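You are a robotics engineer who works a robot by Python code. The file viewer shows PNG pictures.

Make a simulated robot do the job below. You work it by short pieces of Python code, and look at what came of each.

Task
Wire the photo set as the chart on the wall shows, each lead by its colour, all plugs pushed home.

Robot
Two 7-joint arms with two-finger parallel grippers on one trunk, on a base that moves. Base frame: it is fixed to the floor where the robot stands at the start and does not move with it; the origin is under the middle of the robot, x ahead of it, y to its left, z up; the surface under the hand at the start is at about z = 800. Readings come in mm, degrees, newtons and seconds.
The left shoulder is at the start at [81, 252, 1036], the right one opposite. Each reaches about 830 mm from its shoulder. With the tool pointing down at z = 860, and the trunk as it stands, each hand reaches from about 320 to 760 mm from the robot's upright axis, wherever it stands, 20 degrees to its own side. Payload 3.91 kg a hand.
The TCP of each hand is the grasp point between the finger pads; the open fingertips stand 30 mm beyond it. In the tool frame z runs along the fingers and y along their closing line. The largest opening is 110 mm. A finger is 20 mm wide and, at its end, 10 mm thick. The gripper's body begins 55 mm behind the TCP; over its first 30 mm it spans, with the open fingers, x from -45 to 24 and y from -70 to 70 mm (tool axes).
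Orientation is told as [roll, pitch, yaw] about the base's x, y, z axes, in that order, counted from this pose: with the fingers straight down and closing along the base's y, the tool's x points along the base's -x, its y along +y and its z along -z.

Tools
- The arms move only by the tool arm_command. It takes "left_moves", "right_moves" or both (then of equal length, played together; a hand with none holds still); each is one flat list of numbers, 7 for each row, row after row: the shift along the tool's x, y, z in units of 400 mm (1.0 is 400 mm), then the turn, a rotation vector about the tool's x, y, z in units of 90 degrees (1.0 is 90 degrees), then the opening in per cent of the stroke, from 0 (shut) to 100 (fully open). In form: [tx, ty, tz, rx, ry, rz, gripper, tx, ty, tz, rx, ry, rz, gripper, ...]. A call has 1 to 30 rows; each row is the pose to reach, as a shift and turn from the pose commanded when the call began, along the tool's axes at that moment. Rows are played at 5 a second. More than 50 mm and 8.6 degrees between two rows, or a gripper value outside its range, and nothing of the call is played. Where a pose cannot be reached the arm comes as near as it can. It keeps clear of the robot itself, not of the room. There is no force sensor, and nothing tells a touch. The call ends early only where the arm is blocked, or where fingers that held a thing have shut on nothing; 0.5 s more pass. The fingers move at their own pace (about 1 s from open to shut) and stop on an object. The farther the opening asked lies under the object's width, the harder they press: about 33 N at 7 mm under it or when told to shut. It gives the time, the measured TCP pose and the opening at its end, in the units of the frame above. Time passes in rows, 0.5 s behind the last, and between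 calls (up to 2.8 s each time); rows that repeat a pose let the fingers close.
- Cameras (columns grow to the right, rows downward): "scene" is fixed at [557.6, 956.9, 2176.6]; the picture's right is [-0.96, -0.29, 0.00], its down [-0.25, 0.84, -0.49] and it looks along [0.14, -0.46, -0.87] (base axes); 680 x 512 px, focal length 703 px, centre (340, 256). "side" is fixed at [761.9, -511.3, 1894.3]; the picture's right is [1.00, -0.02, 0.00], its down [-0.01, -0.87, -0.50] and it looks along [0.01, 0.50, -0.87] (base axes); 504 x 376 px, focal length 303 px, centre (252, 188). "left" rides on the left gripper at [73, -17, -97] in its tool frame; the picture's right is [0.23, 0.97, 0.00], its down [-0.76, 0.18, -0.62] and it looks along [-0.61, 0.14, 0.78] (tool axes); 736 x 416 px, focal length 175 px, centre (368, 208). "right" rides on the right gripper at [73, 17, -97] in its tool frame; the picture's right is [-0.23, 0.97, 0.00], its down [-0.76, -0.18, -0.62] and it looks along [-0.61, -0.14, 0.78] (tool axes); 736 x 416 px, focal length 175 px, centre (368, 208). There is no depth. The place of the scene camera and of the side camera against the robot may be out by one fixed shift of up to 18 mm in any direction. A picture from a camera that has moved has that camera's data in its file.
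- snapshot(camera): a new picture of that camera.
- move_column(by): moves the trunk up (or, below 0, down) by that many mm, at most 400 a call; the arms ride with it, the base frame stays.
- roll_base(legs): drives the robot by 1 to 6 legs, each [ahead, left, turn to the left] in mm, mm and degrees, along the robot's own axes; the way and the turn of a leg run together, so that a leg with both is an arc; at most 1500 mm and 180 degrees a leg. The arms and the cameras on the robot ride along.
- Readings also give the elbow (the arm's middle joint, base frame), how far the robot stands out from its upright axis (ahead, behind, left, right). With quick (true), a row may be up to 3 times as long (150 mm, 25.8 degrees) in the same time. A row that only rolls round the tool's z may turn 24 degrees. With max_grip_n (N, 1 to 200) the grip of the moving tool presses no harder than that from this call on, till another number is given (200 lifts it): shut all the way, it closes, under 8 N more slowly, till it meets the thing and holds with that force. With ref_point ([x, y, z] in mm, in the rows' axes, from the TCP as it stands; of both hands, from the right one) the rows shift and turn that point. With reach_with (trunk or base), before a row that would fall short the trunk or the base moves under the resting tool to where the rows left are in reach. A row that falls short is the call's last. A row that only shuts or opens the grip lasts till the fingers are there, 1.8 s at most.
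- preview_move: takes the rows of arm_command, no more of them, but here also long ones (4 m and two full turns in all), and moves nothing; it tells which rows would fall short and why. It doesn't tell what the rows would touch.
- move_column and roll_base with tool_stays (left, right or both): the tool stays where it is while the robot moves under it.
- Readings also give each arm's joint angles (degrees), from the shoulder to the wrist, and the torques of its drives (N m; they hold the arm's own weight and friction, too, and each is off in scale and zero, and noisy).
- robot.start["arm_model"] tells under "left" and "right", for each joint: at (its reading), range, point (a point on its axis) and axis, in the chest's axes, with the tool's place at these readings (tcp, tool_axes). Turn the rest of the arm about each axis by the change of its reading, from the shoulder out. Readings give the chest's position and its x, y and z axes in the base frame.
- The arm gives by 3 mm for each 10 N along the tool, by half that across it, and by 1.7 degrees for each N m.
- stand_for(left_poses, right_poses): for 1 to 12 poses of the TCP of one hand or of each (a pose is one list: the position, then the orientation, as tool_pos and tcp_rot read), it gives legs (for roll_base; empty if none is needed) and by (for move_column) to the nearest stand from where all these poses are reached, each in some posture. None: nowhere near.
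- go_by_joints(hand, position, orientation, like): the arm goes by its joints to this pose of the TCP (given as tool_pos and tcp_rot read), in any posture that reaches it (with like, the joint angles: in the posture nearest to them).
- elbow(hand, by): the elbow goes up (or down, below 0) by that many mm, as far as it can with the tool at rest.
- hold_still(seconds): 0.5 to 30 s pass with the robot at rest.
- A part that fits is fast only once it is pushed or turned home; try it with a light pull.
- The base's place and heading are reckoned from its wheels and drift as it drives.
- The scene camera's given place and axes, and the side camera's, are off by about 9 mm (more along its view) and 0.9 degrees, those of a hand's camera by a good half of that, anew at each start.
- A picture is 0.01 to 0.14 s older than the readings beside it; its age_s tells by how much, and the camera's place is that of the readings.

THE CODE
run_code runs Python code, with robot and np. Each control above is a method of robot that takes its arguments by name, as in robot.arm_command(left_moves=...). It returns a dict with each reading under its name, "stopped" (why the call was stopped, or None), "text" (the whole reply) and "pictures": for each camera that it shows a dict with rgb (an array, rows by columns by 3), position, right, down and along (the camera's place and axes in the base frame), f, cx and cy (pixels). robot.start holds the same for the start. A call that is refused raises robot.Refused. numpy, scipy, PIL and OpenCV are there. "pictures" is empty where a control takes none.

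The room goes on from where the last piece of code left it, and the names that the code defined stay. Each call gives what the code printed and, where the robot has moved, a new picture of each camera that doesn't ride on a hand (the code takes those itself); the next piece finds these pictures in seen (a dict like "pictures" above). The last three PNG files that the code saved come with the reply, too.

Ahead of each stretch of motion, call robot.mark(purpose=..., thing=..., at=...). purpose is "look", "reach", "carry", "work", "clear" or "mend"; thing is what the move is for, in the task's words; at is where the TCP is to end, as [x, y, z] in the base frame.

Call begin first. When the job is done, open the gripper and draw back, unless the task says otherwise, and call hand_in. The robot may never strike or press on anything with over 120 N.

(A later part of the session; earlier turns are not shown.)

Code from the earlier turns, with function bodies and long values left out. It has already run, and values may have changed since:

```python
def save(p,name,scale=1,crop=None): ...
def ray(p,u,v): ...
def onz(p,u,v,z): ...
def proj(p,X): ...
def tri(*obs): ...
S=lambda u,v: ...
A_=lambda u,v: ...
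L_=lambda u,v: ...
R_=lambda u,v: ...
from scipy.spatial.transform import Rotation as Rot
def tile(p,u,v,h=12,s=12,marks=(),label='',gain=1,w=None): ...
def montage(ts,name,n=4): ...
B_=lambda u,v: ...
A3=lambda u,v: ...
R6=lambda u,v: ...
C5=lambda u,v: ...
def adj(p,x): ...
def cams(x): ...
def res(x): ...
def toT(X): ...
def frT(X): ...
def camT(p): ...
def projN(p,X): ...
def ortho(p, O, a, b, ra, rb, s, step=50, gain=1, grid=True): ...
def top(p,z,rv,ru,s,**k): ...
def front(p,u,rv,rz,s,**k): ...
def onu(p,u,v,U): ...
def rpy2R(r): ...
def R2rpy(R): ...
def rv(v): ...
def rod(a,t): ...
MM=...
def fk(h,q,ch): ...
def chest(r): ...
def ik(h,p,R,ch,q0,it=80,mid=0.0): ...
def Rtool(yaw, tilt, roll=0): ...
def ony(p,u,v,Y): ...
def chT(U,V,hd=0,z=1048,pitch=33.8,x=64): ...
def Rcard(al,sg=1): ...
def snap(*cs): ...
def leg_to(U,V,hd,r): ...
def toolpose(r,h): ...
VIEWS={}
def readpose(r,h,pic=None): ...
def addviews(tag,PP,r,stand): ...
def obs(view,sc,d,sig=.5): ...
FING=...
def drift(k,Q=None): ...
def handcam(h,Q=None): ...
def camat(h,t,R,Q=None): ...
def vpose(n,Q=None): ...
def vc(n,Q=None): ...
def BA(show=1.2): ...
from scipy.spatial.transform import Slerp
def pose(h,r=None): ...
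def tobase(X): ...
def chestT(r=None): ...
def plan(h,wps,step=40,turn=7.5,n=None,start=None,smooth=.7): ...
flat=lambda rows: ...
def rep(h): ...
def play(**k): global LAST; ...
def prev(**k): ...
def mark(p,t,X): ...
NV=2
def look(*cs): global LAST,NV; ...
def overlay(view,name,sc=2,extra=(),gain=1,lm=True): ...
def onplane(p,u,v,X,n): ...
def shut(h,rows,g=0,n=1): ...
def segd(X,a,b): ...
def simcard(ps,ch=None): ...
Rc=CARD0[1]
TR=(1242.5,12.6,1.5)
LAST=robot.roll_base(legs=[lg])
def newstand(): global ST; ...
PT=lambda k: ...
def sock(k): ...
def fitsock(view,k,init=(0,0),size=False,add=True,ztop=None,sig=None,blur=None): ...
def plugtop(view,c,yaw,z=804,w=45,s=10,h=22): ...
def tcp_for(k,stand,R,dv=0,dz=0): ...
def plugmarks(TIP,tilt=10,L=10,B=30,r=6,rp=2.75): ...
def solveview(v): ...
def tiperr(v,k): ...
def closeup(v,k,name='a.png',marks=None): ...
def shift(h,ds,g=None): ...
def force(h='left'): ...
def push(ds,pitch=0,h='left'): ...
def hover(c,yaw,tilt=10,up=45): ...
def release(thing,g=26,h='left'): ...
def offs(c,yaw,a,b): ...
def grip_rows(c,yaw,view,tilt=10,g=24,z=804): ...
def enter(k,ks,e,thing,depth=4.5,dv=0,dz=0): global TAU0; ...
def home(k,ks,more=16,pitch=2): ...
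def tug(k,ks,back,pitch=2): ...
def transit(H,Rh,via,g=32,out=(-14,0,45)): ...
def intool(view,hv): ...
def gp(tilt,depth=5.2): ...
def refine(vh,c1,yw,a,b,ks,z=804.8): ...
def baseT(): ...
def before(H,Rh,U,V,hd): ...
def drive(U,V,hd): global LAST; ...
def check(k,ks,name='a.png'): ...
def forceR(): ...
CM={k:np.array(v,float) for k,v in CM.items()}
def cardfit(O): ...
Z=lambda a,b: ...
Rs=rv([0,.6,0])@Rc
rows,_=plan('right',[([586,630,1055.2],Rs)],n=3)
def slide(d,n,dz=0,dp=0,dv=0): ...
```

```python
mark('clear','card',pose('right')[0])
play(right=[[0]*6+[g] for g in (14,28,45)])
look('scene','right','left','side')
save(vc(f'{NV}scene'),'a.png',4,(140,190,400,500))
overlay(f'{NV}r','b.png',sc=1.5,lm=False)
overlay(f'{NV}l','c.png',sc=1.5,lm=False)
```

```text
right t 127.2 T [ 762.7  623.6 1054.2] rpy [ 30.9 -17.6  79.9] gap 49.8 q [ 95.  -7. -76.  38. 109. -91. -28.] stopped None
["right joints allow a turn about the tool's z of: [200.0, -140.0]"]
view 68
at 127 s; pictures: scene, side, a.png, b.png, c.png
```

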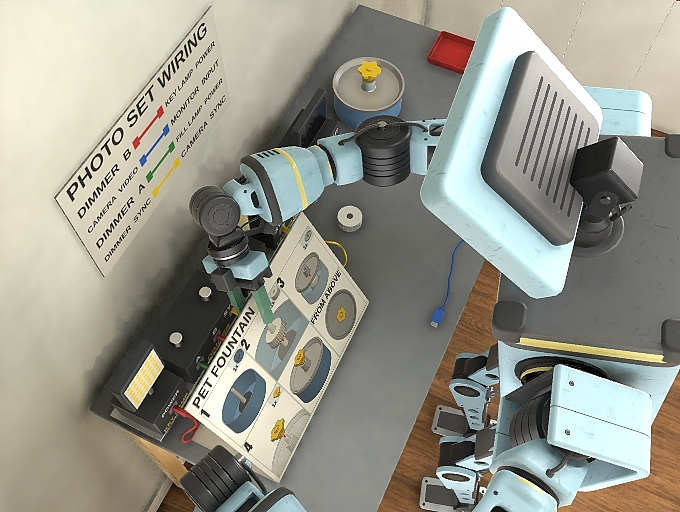

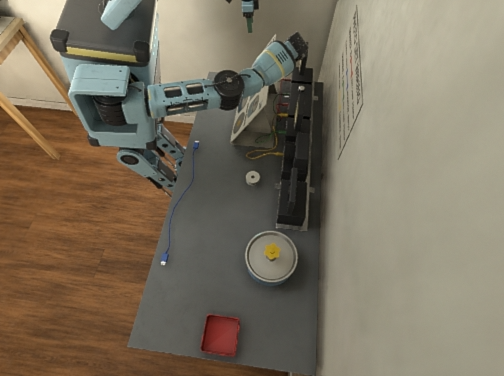

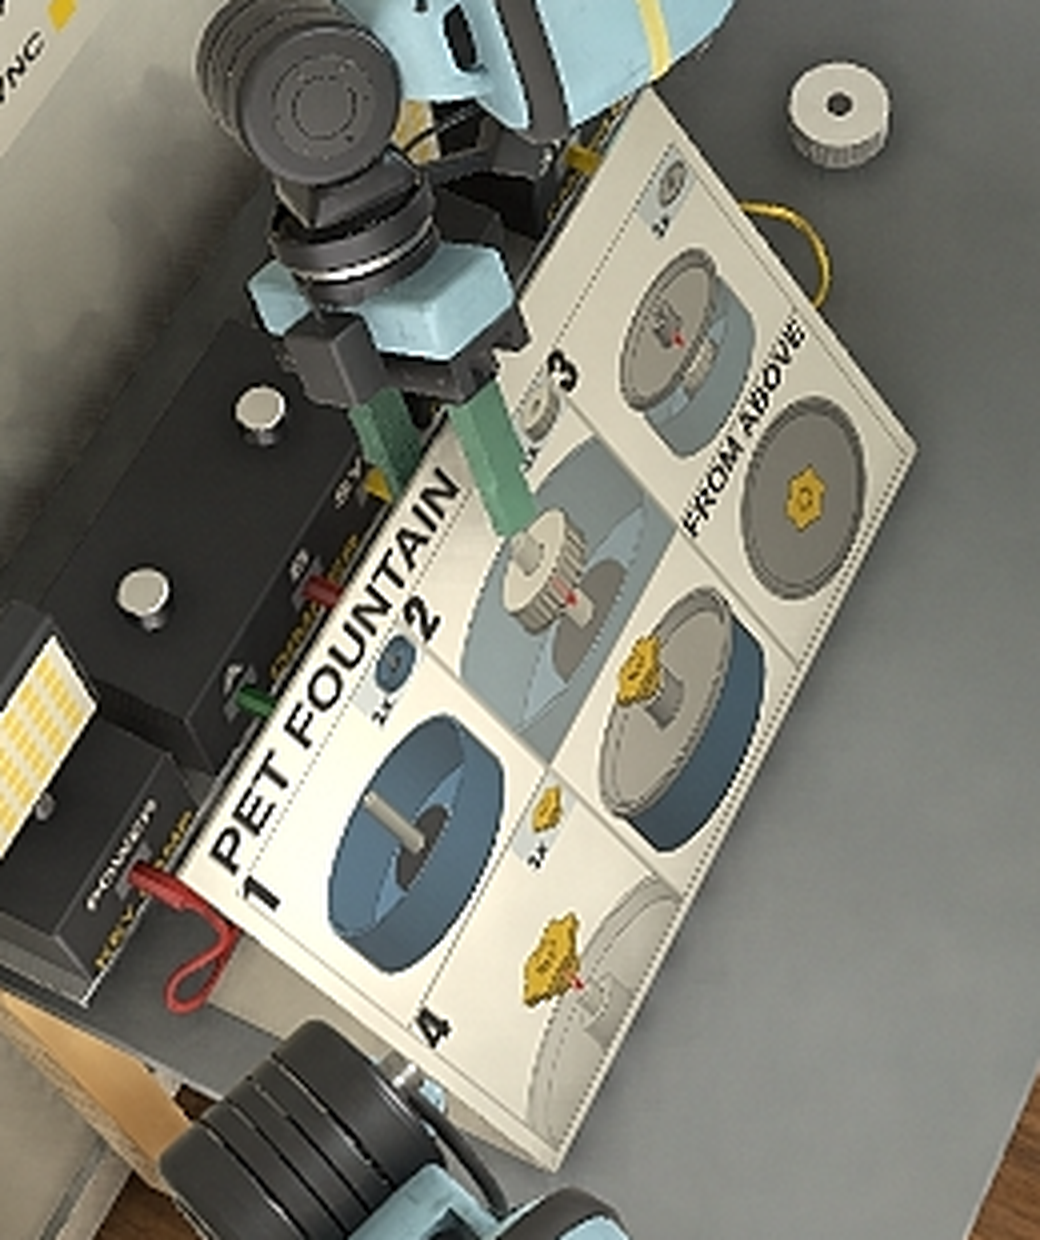

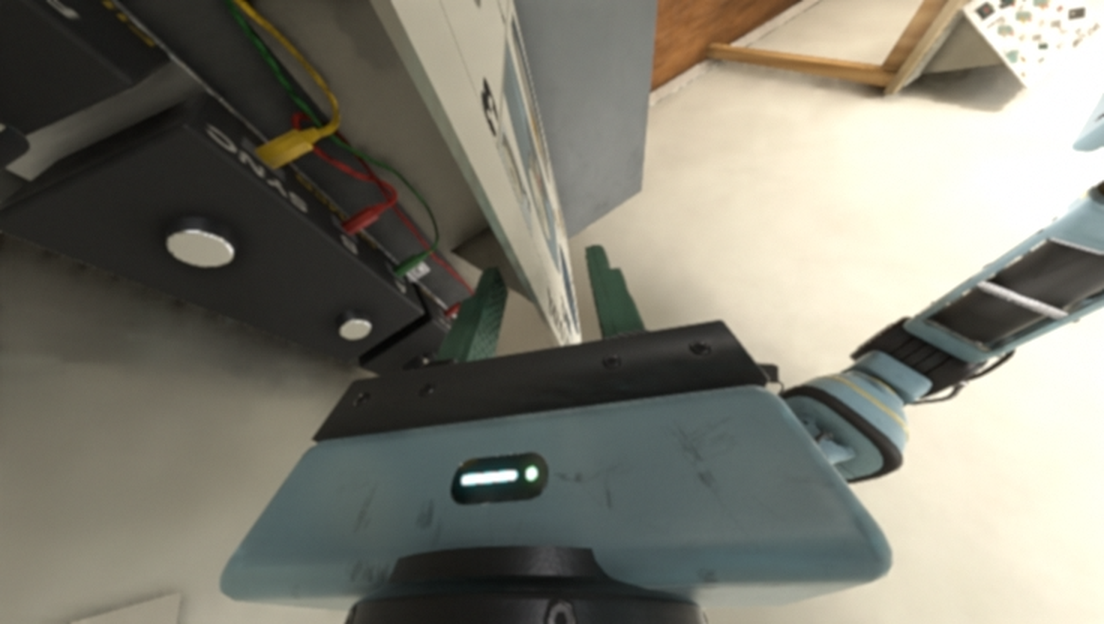

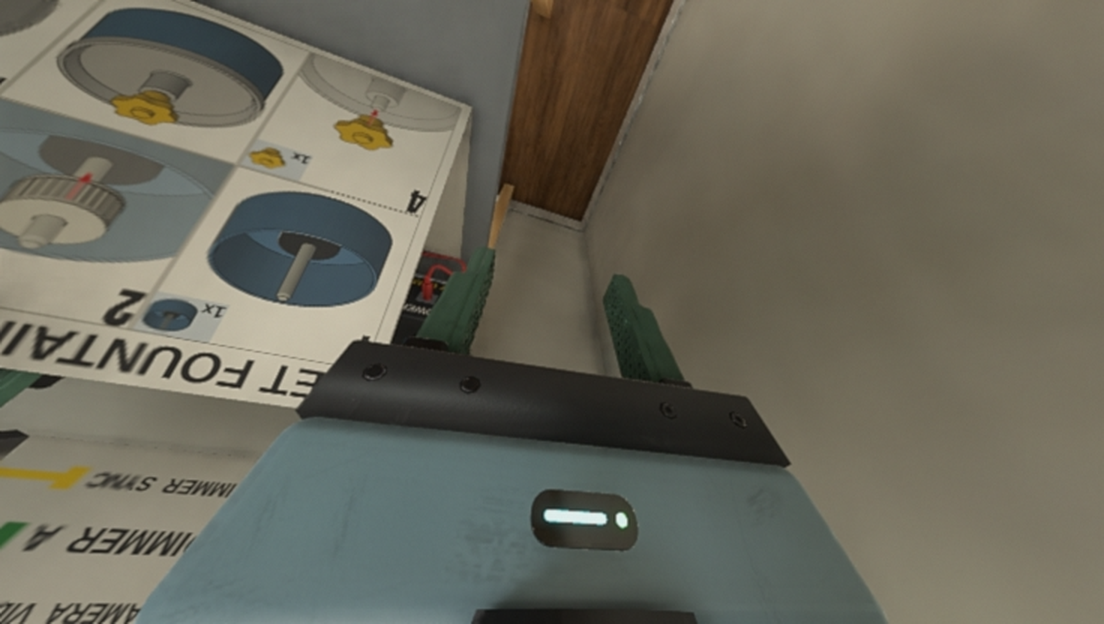

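```python
Z=lambda a,b:(140+a/4,190+b/4)
print(CM)
x=cardfit([('68scene','tl',*Z(178,882)),('68scene','tr',*Z(651,89)),('68scene','bl',*Z(557,1171)),('68scene','br',*Z(917,449)),('68l','bl',472/1.5,106/1.5)])
print(LAST['text'])
t=[plugtop('68scene',(471,385),90,w=50,h=30,s=7),plugtop('68side',(471,385),90,w=50,h=30,s=7),plugtop('68side',(472,-125),-90,w=50,h=30,s=7),plugtop('0scene',(472,-125),-90,w=50,h=30,s=7)]
montage(t,'a.png',n=2)
for k in('blue L tip','blue R tip'):
    L=[]
    for v in VIEWS:
        if VIEWS[v]['pose'] is None: continue
        c=vc(v);u,w,z=projN(c,PT(k))
        if z>0 and 5<u<730 and 5<w<240: L.append((round(float(z)),v,round(float(u)),round(float(w))))
    print(k,sorted(L)[:10])
```

```text
{'tl': array([ 786.5,  829. , 1063. ]), 'tr': array([ 787.,  409., 1063.]), 'bl': array([636.5, 828.5, 803.5]), 'br': array([637. , 408.5, 803.5]), 'fl': array([830. , 828.5, 800. ]), 'fr': array([830. , 408.5, 800. ]), 'cf': array([667.7, 483.3, 859.5])}
shift [-20.    7.2  -2.2] turn [-0.5  0.   0. ] res [ 0.6 -0.2 -0.6  0.1  0.   0.2  0.7 -0.4  0.3  0.4]
   com [-20.    7.2  -2.2] 21.4
   foot centre [-20.1   6.6  -2.2] 21.3
   front edge [-20.1   6.6  -2.1] 21.2
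   box centre [-20.    7.7  -2.2] 21.5
   board centre [-20.    7.7  -2.2] 21.5
   top [-19.9   8.8  -2.2] 21.9
   back edge [-20.1   6.6  -2.3] 21.3
time: 127.2
left_tool_pos: [773.6, 829.7, 1048.6]
left_tcp_rot: [0.0, -4.9, -3.7]
left_finger_gap: 65.9
left_joint angles: [115.9, 68.7, -107.0, 100.5, -88.2, 80.3, -155.8]
left_joint torques: [10.0, -3.98, 8.67, -1.54, 0.11, -0.5, 0.25]
left_elbow: [471.0, 944.1, 1262.9]
right_tool_pos: [848.6, 503.4, 1054.2]
right_tcp_rot: [30.9, -17.6, 71.2]
right_finger_gap: 49.8
right_joint angles: [95.0, -6.8, -76.4, 38.0, 109.1, -90.9, -28.0]
right_joint torques: [26.76, -1.17, 7.14, 1.75, 0.48, -0.15, 0.02]
right_elbow: [690.6, 221.9, 1203.9]
right joints allow a turn about the tool's z of: [200.0, -140.0]
trunk travel left (down, up): [-492.0, 22.0]
robot x, y, heading: [335.9, 388.0, 3.3]
stands out: [652.0, 280.0, 622.0, 313.0]
chest position: [339.2, 385.1, 1243.1]
chest axes: [[0.9745, 0.0554, -0.2175], [-0.0568, 0.9984, 0.0], [0.2171, 0.0123, 0.9761]]
blue L tip [(146, '21l', 204, 175), (181, '20l', 233, 156), (338, '0r', 618, 123), (351, '0l', 408, 156), (422, '1r', 569, 113), (435, '1l', 401, 139), (686, '51r', 393, 158), (696, '6r', 392, 162), (832, '26r', 416, 169), (832, '7r', 416, 169)]
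blue R tip [(305, '1l', 116, 18), (368, '0r', 332, 147), (453, '1r', 340, 132), (453, '7r', 298, 151), (454, '26r', 298, 152)]
at 127 s; pictures: a.png
```

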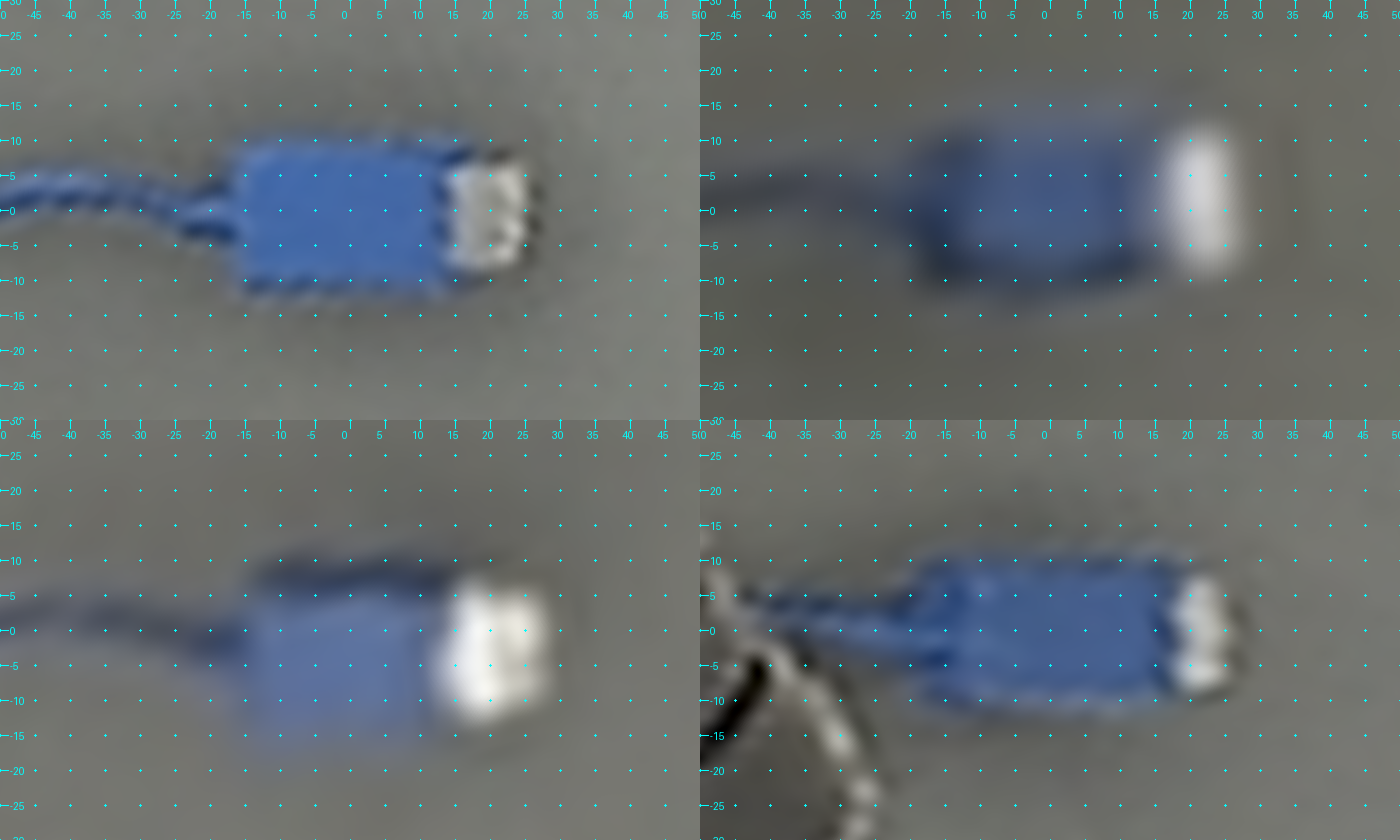

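```python
t=[tile(vc('21l'),200,170,24,12,[], '21l',gain=1.3,w=28),tile(vc('20l'),228,152,24,12,[], '20l',gain=1.3,w=28)]
u,v=proj(vc('68scene'),PT('blue L tip'));t.append(tile(vc('68scene'),u,v-4,16,18,[],'68scene',gain=1.2,w=18))
u,v=proj(vc('1l'),PT('blue R tip'));t.append(tile(vc('1l'),u,v,16,18,[],'1l',gain=1.2,w=18))
montage(t,'a.png',n=2)
for k in('S video','S input','S loop'):
    L=[]
    for v in VIEWS:
        if VIEWS[v]['pose'] is None: continue
        c=vc(v);u,w,z=projN(c,PT(k))
        if z>0 and 5<u<730 and 5<w<260: L.append((round(float(z)),v,round(float(u)),round(float(w))))
    print(k,sorted(L)[:12])
    if k=='S video': LV=sorted(L)
montage([front(vc(v),858.2,(284.3+40,284.3-40),(849.3+30,849.3-30),6,step=10,gain=1.6,grid=False) for _,v,_,_ in LV[:9]],'b.png',n=3)
```

```text
S video [(135, '47l', 123, 158), (135, '48l', 123, 158), (136, '50l', 123, 161), (142, '46l', 133, 167), (150, '45l', 142, 175), (155, '40l', 285, 185), (155, '41l', 285, 184), (157, '42l', 285, 186), (164, '39l', 287, 192), (168, '43l', 692, 225), (173, '38l', 288, 200), (209, '20l', 581, 250)]
S input [(129, '40l', 25, 137), (130, '41l', 27, 137), (132, '42l', 31, 139), (140, '39l', 47, 148), (148, '38l', 61, 161), (192, '36l', 599, 239), (395, '6r', 246, 188), (444, '51r', 254, 209), (460, '2r', 243, 163), (472, '0l', 238, 250), (473, '7l', 254, 137), (555, '1l', 258, 222)]
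S loop [(132, '36l', 698, 200), (136, '8l', 66, 157), (139, '40l', 137, 158), (140, '41l', 138, 157), (142, '42l', 140, 159), (149, '39l', 150, 167), (157, '38l', 158, 178), (329, '6l', 28, 12), (456, '6r', 271, 202), (466, '2r', 271, 167), (469, '7l', 279, 135), (489, '0l', 267, 256)]
at 127 s; pictures: a.png, b.png
```

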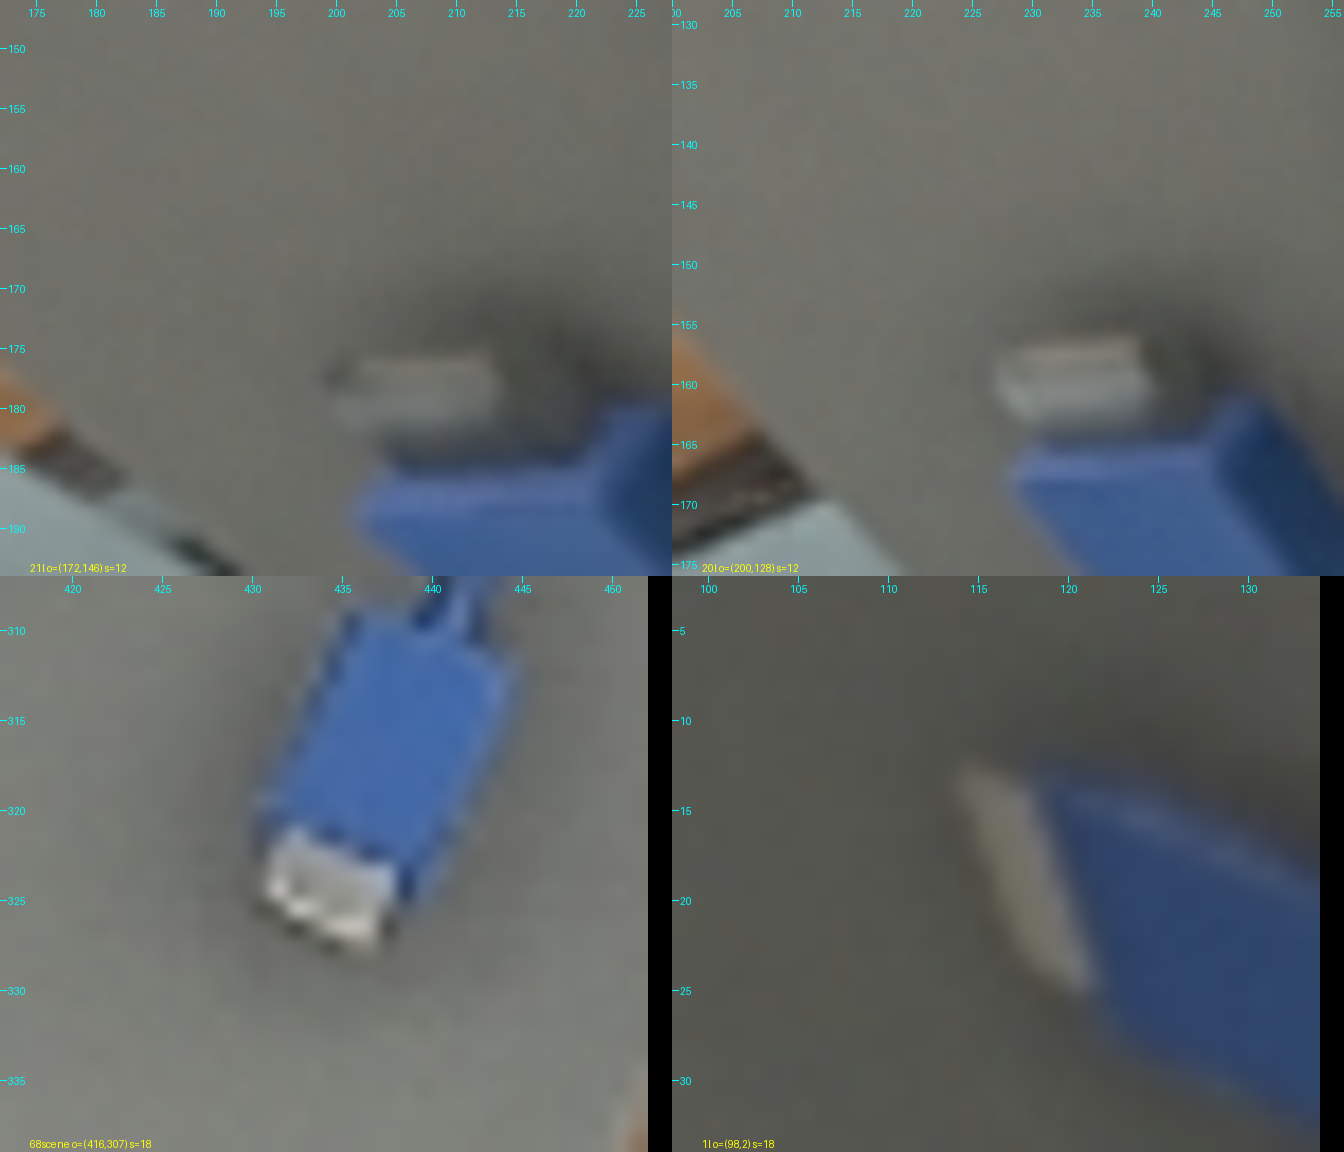

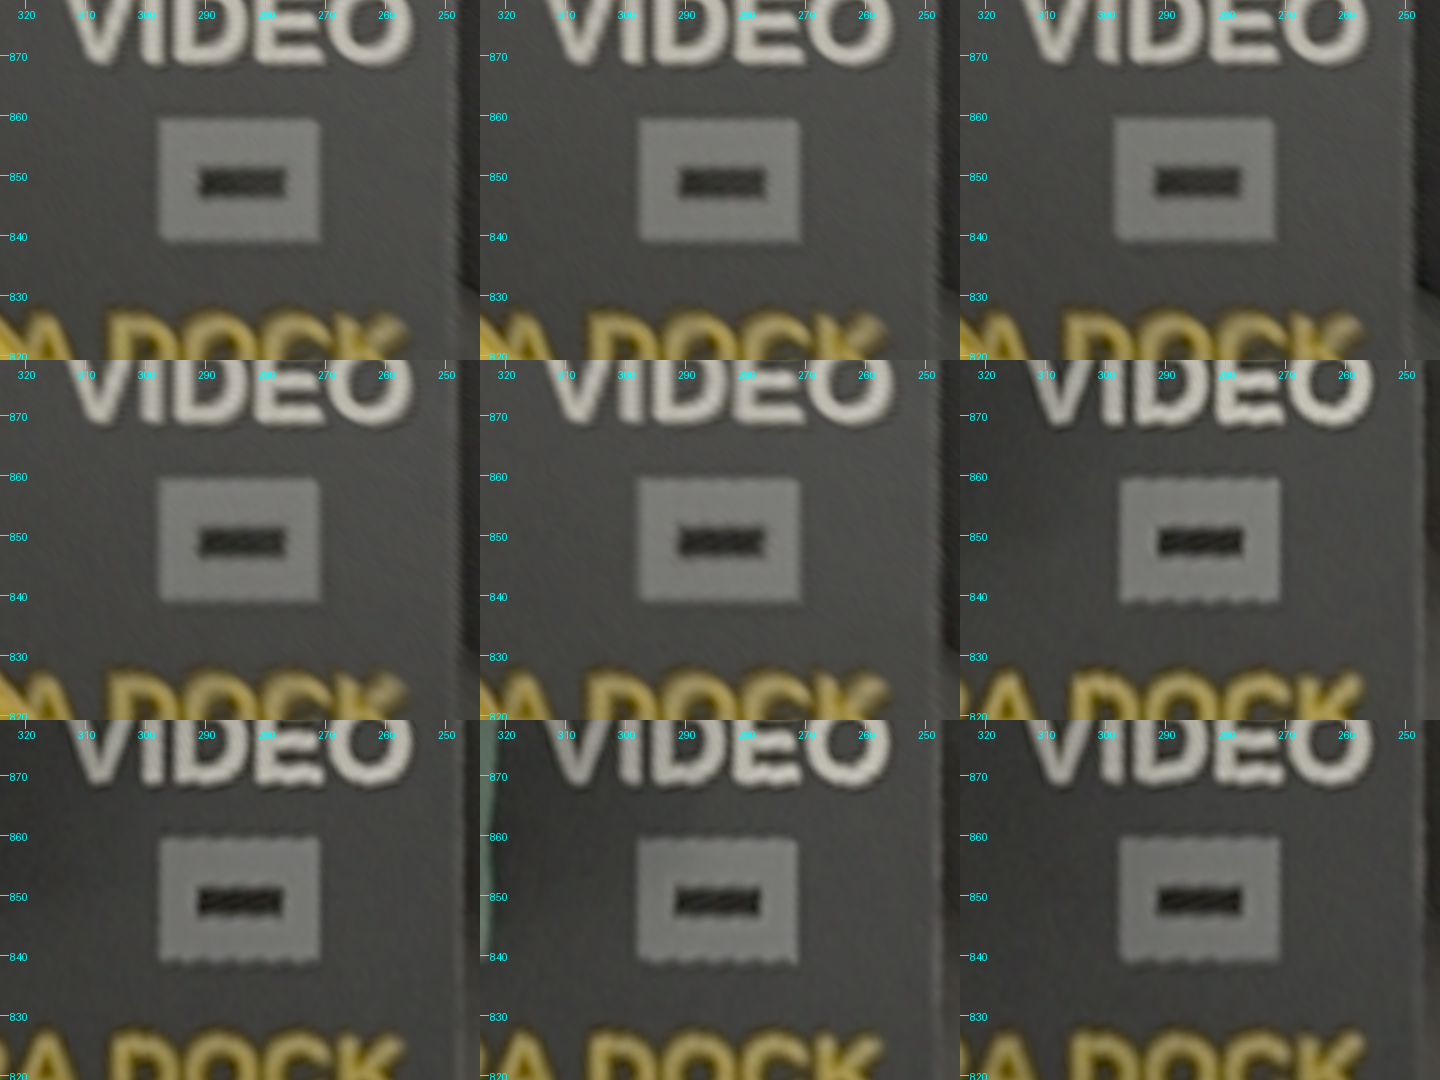

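```python
print(MM['right']['rg'].tolist())
def seq(h,ch,q,wps,n=6):
    out=[];p0,Ra,_,_=fk(h,q,ch)
    for p,R in wps:
        sl=Slerp([0,1],Rot.from_matrix([Ra,R]));worst=0
        for f in np.linspace(0,1,n+1)[1:]:
            q,e,er,pt=ik(h,p0+(np.array(p)-p0)*f,sl(f).as_matrix(),ch,q,it=25,mid=.03);worst=max(worst,e+5*er)
        p0,Ra=np.array(p,float),R;rg=MM[h]['rg'];out.append((worst,np.minimum(q-rg[:,0],rg[:,1]-q).min(),q.round(),pt[3].round()))
    return out
W=[((520,-60,1000),Rtool(-40,12)),((472,-112,830),Rtool(-90,12)),((650,30,900),Rtool(-30,12)),((842,99,875),Rtool(0,12)),((650,200,930),Rtool(45,15)),((471,372,830),Rtool(90,20)),((600,300,900),Rtool(40,20)),((838,284,875),Rtool(0,20))]
q0=LAST['right_joint angles']
for U,V,hd in[(150,330,15),(150,250,10),(150,250,0),(200,250,0),(200,300,0),(200,200,10),(200,150,15),(230,200,0),(230,150,10),(200,250,-10),(250,130,0)]:
    o=seq('right',chT(U,V,hd,*TR),q0,W)
    print((U,V,hd),[(round(a),round(b)) for a,b,_,_ in o])
    for i in(1,3,5,7):print('     ',o[i][2],o[i][3])
```

```text
[[-66.0, 170.0], [-23.0, 147.0], [-147.0, 147.0], [2.0, 144.0], [-164.0, 164.0], [-115.0, 115.0], [-172.0, 172.0]]
(150, 330, 15) [(0, 6), (0, 22), (0, 33), (0, 47), (0, 32), (0, 29), (0, 28), (0, 43)]
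      [ 60.  95. -97. 122.  53. -58. 148.] [ 321. -231. 1234.]
      [ 78.  40. -76.  56.  69. -68.  32.] [ 530.  -26. 1132.]
      [ 64.  33. -90. 115.  48. -66.  10.] [ 498.    3. 1052.]
      [ 76.  20. -70.  53.  49. -70.  49.] [ 541.   86. 1103.]
(150, 250, 10) [(0, 5), (0, 16), (0, 32), (0, 39), (0, 41), (0, 37), (0, 36), (12, 0)]
      [ 58.  79. -88. 125.  51. -73. 156.] [ 335. -299. 1174.]
      [ 82.  20. -79.  41.  68. -68.  32.] [ 529.  -27. 1131.]
      [ 69.  14. -94. 100.  52. -65.  10.] [ 493.    2. 1053.]
      [ 85. -15. -71.   2.  54. -56.  32.] [ 492.  170. 1151.]
(150, 250, 0) [(0, 14), (0, 23), (0, 33), (26, 16), (0, 41), (0, 27), (0, 34), (65, 7)]
      [ 64.  66. -87. 118.  53. -79. 149.] [ 297. -295. 1139.]
      [ 85.  -0. -81.  18.  71. -65.  20.] [ 489.   30. 1141.]
      [ 69.   4. -95.  92.  56. -65.   1.] [ 449.    2. 1053.]
      [ 82. -16. -78.  17.  52. -60.  39.] [ 465.  118. 1133.]
(200, 250, 0) [(0, 4), (0, 18), (0, 30), (0, 34), (0, 40), (0, 27), (0, 34), (9, 0)]
      [ 59.  71. -87. 126.  48. -79. 154.] [ 320. -307. 1145.]
      [ 83.  11. -82.  44.  67. -69.  35.] [ 535.  -39. 1130.]
      [ 68.   4. -98. 100.  51. -66.  10.] [ 495.    2. 1046.]
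      [ 83. -23. -74.   6.  52. -58.  36.] [ 502.  155. 1147.]
(200, 300, 0) [(0, 6), (0, 20), (0, 32), (0, 41), (0, 37), (0, 36), (0, 35), (0, 17)]
      [ 59.  78. -88. 124.  50. -73. 146.] [ 294. -271. 1171.]
      [ 82.  18. -81.  48.  67. -69.  32.] [ 528.  -25. 1128.]
      [ 67.  13. -97. 108.  50. -67.   8.] [ 488.    1. 1043.]
      [ 79.  -6. -74.  35.  48. -66.  44.] [ 526.  110. 1116.]
(200, 200, 10) [(28, 0), (24, 3), (0, 26), (0, 44), (0, 36), (0, 27), (0, 32), (0, 16)]
      [ 53.  75. -88. 134.  44. -80. 169.] [ 394. -339. 1149.]
      [ 81.  24. -82.  60.  64. -71.  49.] [ 575.  -99. 1126.]
      [ 69.   4. -98.  97.  49. -66.  18.] [ 536.    8. 1051.]
      [ 80.  -7. -76.  31.  48. -67.  53.] [ 552.   79. 1122.]
(200, 150, 15) [(45, 0), (40, 2), (0, 18), (0, 40), (0, 36), (0, 23), (0, 32), (0, 11)]
      [ 22.  67. -56. 137.  39. -92. 170.] [ 402. -364. 1090.]
      [ 78.  25. -77.  63.  60. -75.  54.] [ 594. -122. 1115.]
      [ 69.   0. -96.  91.  50. -66.  20.] [ 545.   11. 1052.]
      [ 82. -12. -75.  21.  49. -65.  53.] [ 552.   83. 1132.]
(230, 200, 0) [(13, 0), (9, 9), (0, 25), (0, 34), (0, 39), (0, 18), (0, 28), (7, 0)]
      [ 54.  66. -86. 132.  43. -86. 163.] [ 362. -343. 1116.]
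      [ 83.  11. -85.  54.  65. -71.  46.] [ 564.  -86. 1127.]
      [  68.   -5. -101.   94.   50.  -67.   15.] [ 518.    4. 1045.]
      [ 83. -23. -89.  17.  61. -61.  47.] [ 529.  106. 1139.]
(230, 150, 10) [(52, 0), (48, 2), (0, 17), (0, 41), (0, 36), (0, 18), (0, 29), (0, 8)]
      [ 28.  64. -64. 138.  37. -95. 170.] [ 402. -367. 1077.]
      [ 80.  21. -82.  65.  61. -74.  57.] [ 604. -131. 1118.]
      [ 68.  -5. -99.  90.  49. -67.  21.] [ 549.   11. 1049.]
      [ 81. -15. -77.  26.  47. -67.  56.] [ 563.   69. 1127.]
(200, 250, -10) [(0, 13), (0, 25), (0, 32), (20, 15), (0, 37), (0, 19), (0, 26), (55, 0)]
      [ 66.  59. -89. 119.  50. -83. 146.] [ 285. -295. 1120.]
      [ 84.  -8. -84.  23.  70. -65.  23.] [ 495.   17. 1139.]
      [ 68.  -4. -99.  93.  55. -66.   1.] [ 450.    1. 1045.]
      [ 81. -23. -82.  21.  54. -59.  41.] [ 476.  105. 1135.]
(250, 130, 0) [(17, 0), (14, 3), (0, 21), (0, 26), (0, 31), (0, 6), (0, 16), (45, 0)]
      [ 45.  53. -80. 134.  39. -99. 169.] [ 397. -370. 1053.]
      [ 83.   3. -87.  52.  64. -72.  52.] [ 586. -111. 1127.]
      [  65.  -17. -100.   81.   50.  -67.   13.] [ 513.    3. 1045.]
      [ 80. -23. -82.  27.  48. -65.  57.] [ 545.   35. 1128.]
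at 127 s; pictures: none, as the robot has not moved
```

```python
for v in VIEWS:
    if v.endswith('r'): t,R=vpose(v);print(v,VIEWS[v]['stand'],t,R2rpy(R))
print(FING['right']);print(FING['left'])
def lmtiles(v,ks,h=9,s=14,gain=1.3):
    c=vc(v);T=[]
    for k in ks:
        u,w,z=projN(c,PT(k))
        if z>0 and 3<u<733 and 3<w<413: T.append(tile(c,u,w,h,s,[(u,w)],v+' '+k,gain=gain))
    return T
montage(lmtiles('68r',['knob1','knob2','table FL'],h=28,s=7),'a.png',n=3)
```

```text
0r 0 [ 426.1  -75.3 1066.8] [ 0.1 -0.   8.6]
1r 0 [ 426.9  -75.3 1175.5] [-0.1  0.2  8.6]
2r 1 [ 695.2  405.6 1175.7] [ 0.   0.1 21.6]
3r 1 [ 813.1  595.7 1102.9] [ 31.4 -16.9  79.9]
4r 1 [ 783.6  616.5 1055.2] [ 31.5 -17.3  79.8]
5r 1 [ 784.9  616.4 1061.1] [ 31.2 -17.3  79.8]
6r 1 [ 680.8  -23.8 1163.7] [ 31.1 -17.5  73.1]
7r 2 [ 339.7 -246.3 1164.2] [ 31.1 -17.5  33.4]
26r 2 [ 339.3 -246.2 1164.1] [ 31.1 -17.4  33.3]
51r 3 [ 613.5  -42.5 1164. ] [ 31.1 -17.5  63.2]
59r 3 [ 748.6  617.7 1117.1] [ 31.1 -17.3  80. ]
60r 3 [ 746.8  616.2 1078.8] [ 31.6 -17.4  80. ]
61r 3 [ 749.6  619.1 1064.5] [ 31.6 -17.4  80. ]
62r 3 [ 750.3  618.  1062.2] [ 31.  -17.3  80.1]
63r 3 [ 750.   617.8 1062.5] [ 31.5 -17.5  79.7]
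64r 3 [ 580.3  626.3 1069.4] [ 30.9 -17.1  80.1]
65r 3 [ 645.6  628.1 1056.9] [ 32.7 -17.4  79.2]
66r 3 [ 705.9  629.1 1056.5] [ 32.6 -17.4  79.6]
67r 3 [ 763.   624.4 1055.3] [ 31.5 -17.7  79.6]
68r 3 [ 762.9  623.7 1054.7] [ 30.9 -17.6  79.9]
[([10, -55, 30], 300.8, 183.3), ([-10, -55, 30], 310.3, 200.8), ([10, 55, 30], 426.6, 157), ([-10, 55, 30], 427.2, 177.5)]
[([10, -55, 30], 302.6, 160), ([-10, -55, 30], 303.2, 181.2), ([10, 55, 30], 432.7, 187.1), ([-10, 55, 30], 423.6, 204.3)]
at 127 s; pictures: a.png
```

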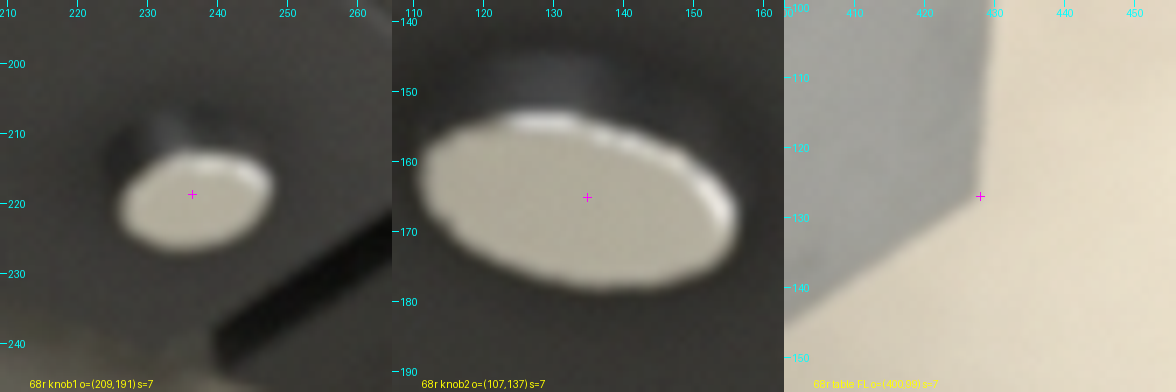

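```python
for U,V,hd in[(160,340,11.7),(160,370,11.7),(175,360,11.7)]:
    o=seq('right',chT(U,V,hd,*TR),q0,W)
    print((U,V,hd),[(round(a),round(b)) for a,b,_,_ in o])
    for i in(1,3,5,7):print('     ',o[i][2],o[i][3])
print(baseT())
SB=(160,350,baseT()[1])
GP=gp(12);print(GP)
H,Rh=hover((471,-120),-90,12,70);print(H)
Hb,Rb=before(H,Rh,*SB);print(Hb)
p,R=pose('right')
rows,poses=plan('right',[(p-75*R[:,2],R,45),(np.array([700,380,1135.]),Rtool(25,12,10),45),(Hb+[20,60,90],Rtool(-70,12),42),(Hb,Rb,40)],step=42,turn=8)
prev(right=rows)
q=np.array(q0)
for P_,R_ in poses:
    q,e,er,pt=ik('right',P_,R_,chestT(),q,mid=.02);print(P_.round(),R2rpy(R_),q.round(),round(e),'tip',(P_+30*R_[:,2]).round(),'elbow',pt[3].round())
```

```text
(160, 340, 11.7) [(0, 8), (0, 23), (0, 34), (0, 47), (0, 32), (0, 28), (0, 28), (0, 40)]
      [ 60.  93. -95. 121.  53. -59. 145.] [ 308. -228. 1226.]
      [ 79.  36. -77.  54.  69. -68.  30.] [ 526.  -19. 1131.]
      [ 64.  31. -91. 116.  48. -66.   9.] [ 491.    2. 1050.]
      [ 76.  17. -70.  52.  49. -69.  48.] [ 537.   91. 1103.]
(160, 370, 11.7) [(0, 11), (0, 26), (0, 35), (0, 48), (0, 31), (0, 25), (0, 26), (0, 44)]
      [ 61.  95. -96. 118.  56. -55. 140.] [ 297. -200. 1236.]
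      [ 79.  39. -76.  54.  70. -67.  27.] [ 520.   -4. 1132.]
      [ 62.  36. -90. 119.  48. -66.   6.] [ 479.    2. 1052.]
      [ 75.  21. -69.  56.  49. -70.  47.] [ 534.   94. 1100.]
(175, 360, 11.7) [(0, 7), (0, 23), (0, 31), (0, 47), (0, 28), (0, 24), (0, 24), (0, 44)]
      [ 61.  96. -98. 121.  53. -56. 144.] [ 308. -211. 1238.]
      [ 78.  41. -77.  60.  69. -68.  32.] [ 529.  -26. 1132.]
      [ 62.  35. -91. 120.  46. -67.  10.] [ 496.    2. 1048.]
      [ 74.  22. -70.  61.  48. -71.  50.] [ 547.   79. 1096.]
(array([273.2, 432.4,   0. ]), np.float64(11.952787100594641))
[ 0.   0.  26.8]
[471.  -99.9 898.7]
[584.2 -17.5 898.7]
{'right': 26} every row is in reach
[ 771.  617. 1069.] [ 30.9 -17.6  79.8] [ 97.  -7. -76.  36. 110. -93. -29.] 0 tip [ 757.  627. 1045.] elbow [ 653.  321. 1212.]
[ 785.  604. 1095.] [ 30.7 -17.4  79.2] [ 99.  -6. -75.  34. 110. -96. -29.] 0 tip [ 771.  614. 1071.] elbow [ 656.  317. 1227.]
[ 788.  583. 1114.] [ 29.7 -16.5  75.7] [100.   0. -74.  45. 110. -94. -21.] 0 tip [ 776.  594. 1089.] elbow [ 668.  282. 1231.]
[ 779.  558. 1119.] [ 27.7 -15.1  69.4] [ 99.   9. -75.  61. 109. -90.  -8.] 0 tip [ 769.  569. 1093.] elbow [ 679.  232. 1228.]
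[ 767.  531. 1121.] [ 25.3 -13.7  62.5] [100.  17. -76.  74. 107. -86.   4.] 0 tip [ 759.  543. 1095.] elbow [ 682.  188. 1229.]
[ 756.  505. 1124.] [ 22.8 -12.6  55.6] [100.  23. -77.  85. 105. -83.  16.] 0 tip [ 749.  516. 1097.] elbow [ 680.  151. 1233.]
[ 744.  478. 1126.] [ 20.2 -11.9  48.6] [102.  29. -78.  95. 102. -81.  27.] 0 tip [ 740.  489. 1099.] elbow [ 675.  119. 1240.]
[ 732.  452. 1129.] [ 17.5 -11.4  41.7] [103.  34. -79. 103. 100. -81.  38.] 0 tip [ 730.  462. 1101.] elbow [ 668.   91. 1248.]
[ 720.  425. 1131.] [ 14.8 -11.3  34.7] [105.  38. -80. 110.  97. -81.  48.] 0 tip [ 720.  434. 1103.] elbow [ 659.   67. 1256.]
[ 708.  398. 1132.] [ 12.2 -11.4  27.7] [107.  42. -81. 117.  95. -83.  58.] 0 tip [ 711.  407. 1104.] elbow [ 649.   45. 1263.]
[ 698.  371. 1129.] [ 10.3 -11.4  20.4] [108.  46. -82. 122.  93. -84.  67.] 0 tip [ 702.  378. 1100.] elbow [ 638.   23. 1266.]
[ 690.  343. 1119.] [  9.3 -11.   12.7] [108.  51. -83. 127.  91. -85.  75.] 0 tip [ 694.  349. 1090.] elbow [ 624.    1. 1264.]
[ 682.  315. 1107.] [  8.5 -10.5   5. ] [107.  55. -85. 131.  89. -85.  82.] 0 tip [ 687.  320. 1078.] elbow [ 609.  -20. 1260.]
[ 674.  287. 1095.] [  7.6 -10.2  -2.8] [107.  60. -86. 135.  87. -86.  89.] 0 tip [ 679.  291. 1065.] elbow [ 592.  -41. 1255.]
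[ 666.  259. 1082.] [  6.7  -9.9 -10.5] [106.  65. -87. 138.  85. -87.  95.] 0 tip [ 671.  261. 1053.] elbow [ 572.  -60. 1250.]
[ 658.  230. 1070.] [  5.7  -9.8 -18.3] [105.  70. -88. 140.  83. -88. 100.] 0 tip [ 663.  232. 1041.] elbow [ 551.  -78. 1245.]
[ 650.  202. 1058.] [  4.8  -9.8 -26. ] [103.  75. -90. 142.  80. -89. 105.] 0 tip [ 655.  202. 1028.] elbow [ 528.  -94. 1241.]
[ 642.  174. 1046.] [  3.8  -9.9 -33.8] [100.  79. -88. 143.  78. -89. 109.] 0 tip [ 647.  173. 1016.] elbow [ 503. -109. 1235.]
[ 634.  146. 1034.] [  2.9 -10.1 -41.5] [ 95.  84. -87. 144.  76. -89. 113.] 0 tip [ 639.  144. 1004.] elbow [ 477. -121. 1232.]
[ 626.  118. 1021.] [  2.  -10.5 -49.3] [ 90.  89. -85. 144.  74. -89. 117.] 0 tip [630. 114. 992.] elbow [ 451. -130. 1234.]
[ 618.   90. 1009.] [  1.2 -11.  -57. ] [ 85.  94. -83. 143.  72. -87. 120.] 0 tip [621.  85. 980.] elbow [ 426. -137. 1239.]
[610.  62. 995.] [  0.5 -11.5 -64.8] [ 79.  98. -82. 142.  70. -84. 124.] 0 tip [612.  56. 966.] elbow [ 406. -141. 1248.]
[602.  36. 974.] [  0.1 -11.9 -72.5] [ 74. 100. -82. 140.  67. -80. 128.] 0 tip [604.  30. 945.] elbow [ 392. -143. 1257.]
[594.  12. 943.] [  0.  -12.  -80.1] [ 68. 101. -85. 136.  64. -74. 134.] 0 tip [595.   6. 914.] elbow [ 388. -143. 1262.]
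[588.  -7. 914.] [  0.  -12.  -86.6] [ 64. 101. -87. 132.  61. -69. 139.] 0 tip [588. -13. 885.] elbow [ 390. -143. 1263.]
[584. -17. 899.] [  0. -12. -90.] [ 61. 101. -87. 130.  61. -66. 141.] 0 tip [584. -24. 869.] elbow [ 393. -143. 1262.]
at 127 s; pictures: scene, side
```

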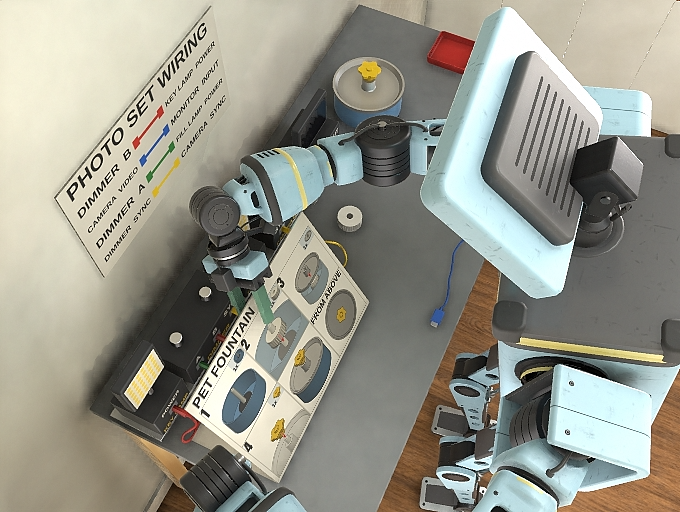

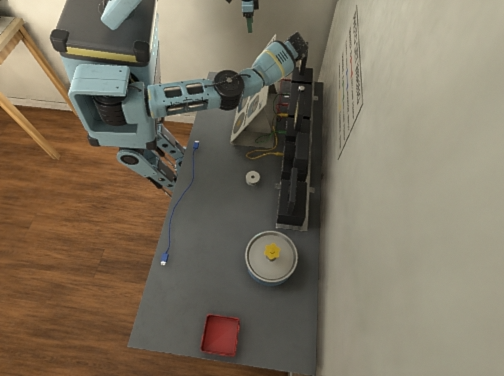

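```python
H,Rh=hover((471,-120),-90,12,55);Hb,Rb=before(H,Rh,*SB)
rows,poses=plan('right',[(p-85*R[:,2],R,45),(np.array([735,360,1128.]),Rtool(25,12,10),45),(np.array([690,140,985.]),Rtool(-38,12),42),(Hb,Rb,40)],step=42,turn=8)
q=np.array(q0);mx=0
for P_,R_ in poses:
    q,e,er,pt=ik('right',P_,R_,chestT(),q,mid=.02);mx=max(mx,q[3])
print(len(rows),mx)
txt=robot.preview_move(right_moves=flat(rows))['text'];print(txt)
if 'every row' in txt:
    mark('reach','blue lead plug',H)
    play(right=rows)
    if LAST['stopped'] is None:
        drive(*SB)
        look('right','left');overlay(f'{NV}r','a.png',sc=2);overlay(f'{NV}l','b.png',sc=1.5)
        plugtop(f'{NV}r',(471,-120),-90,z=808).save('c.png')
```

```text
27 133.3434771997872
every row is in reach
right t 133.0 T [581.7 -20.7 887.5] rpy [ -0.1 -12.  -90.4] gap 43.8 q [  82.  100. -108.  128.   58.  -68.  140.] stopped None
["right joints allow a turn about the tool's z of: [30.0, -310.0]"]
[-127.82931137382747, -57.17433107843992, -8.881784197001252e-16]
left t 134.9 T [ 522.1  853.5 1048.6] rpy [ 0.1 -5.   5.1] gap 65.9 q [ 118.   68. -109.  100.  -88.   80. -156.] stopped None
right t 134.9 T [ 466.5 -101.9  886.3] rpy [  0.  -12.  -90.1] gap 43.8 q [  82.  100. -108.  128.   58.  -68.  140.] stopped None
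(array([157.9, 346.7,   0. ]), np.float64(11.952787100594641)) None
view 69
at 135 s; pictures: scene, side, a.png, b.png, c.png
```

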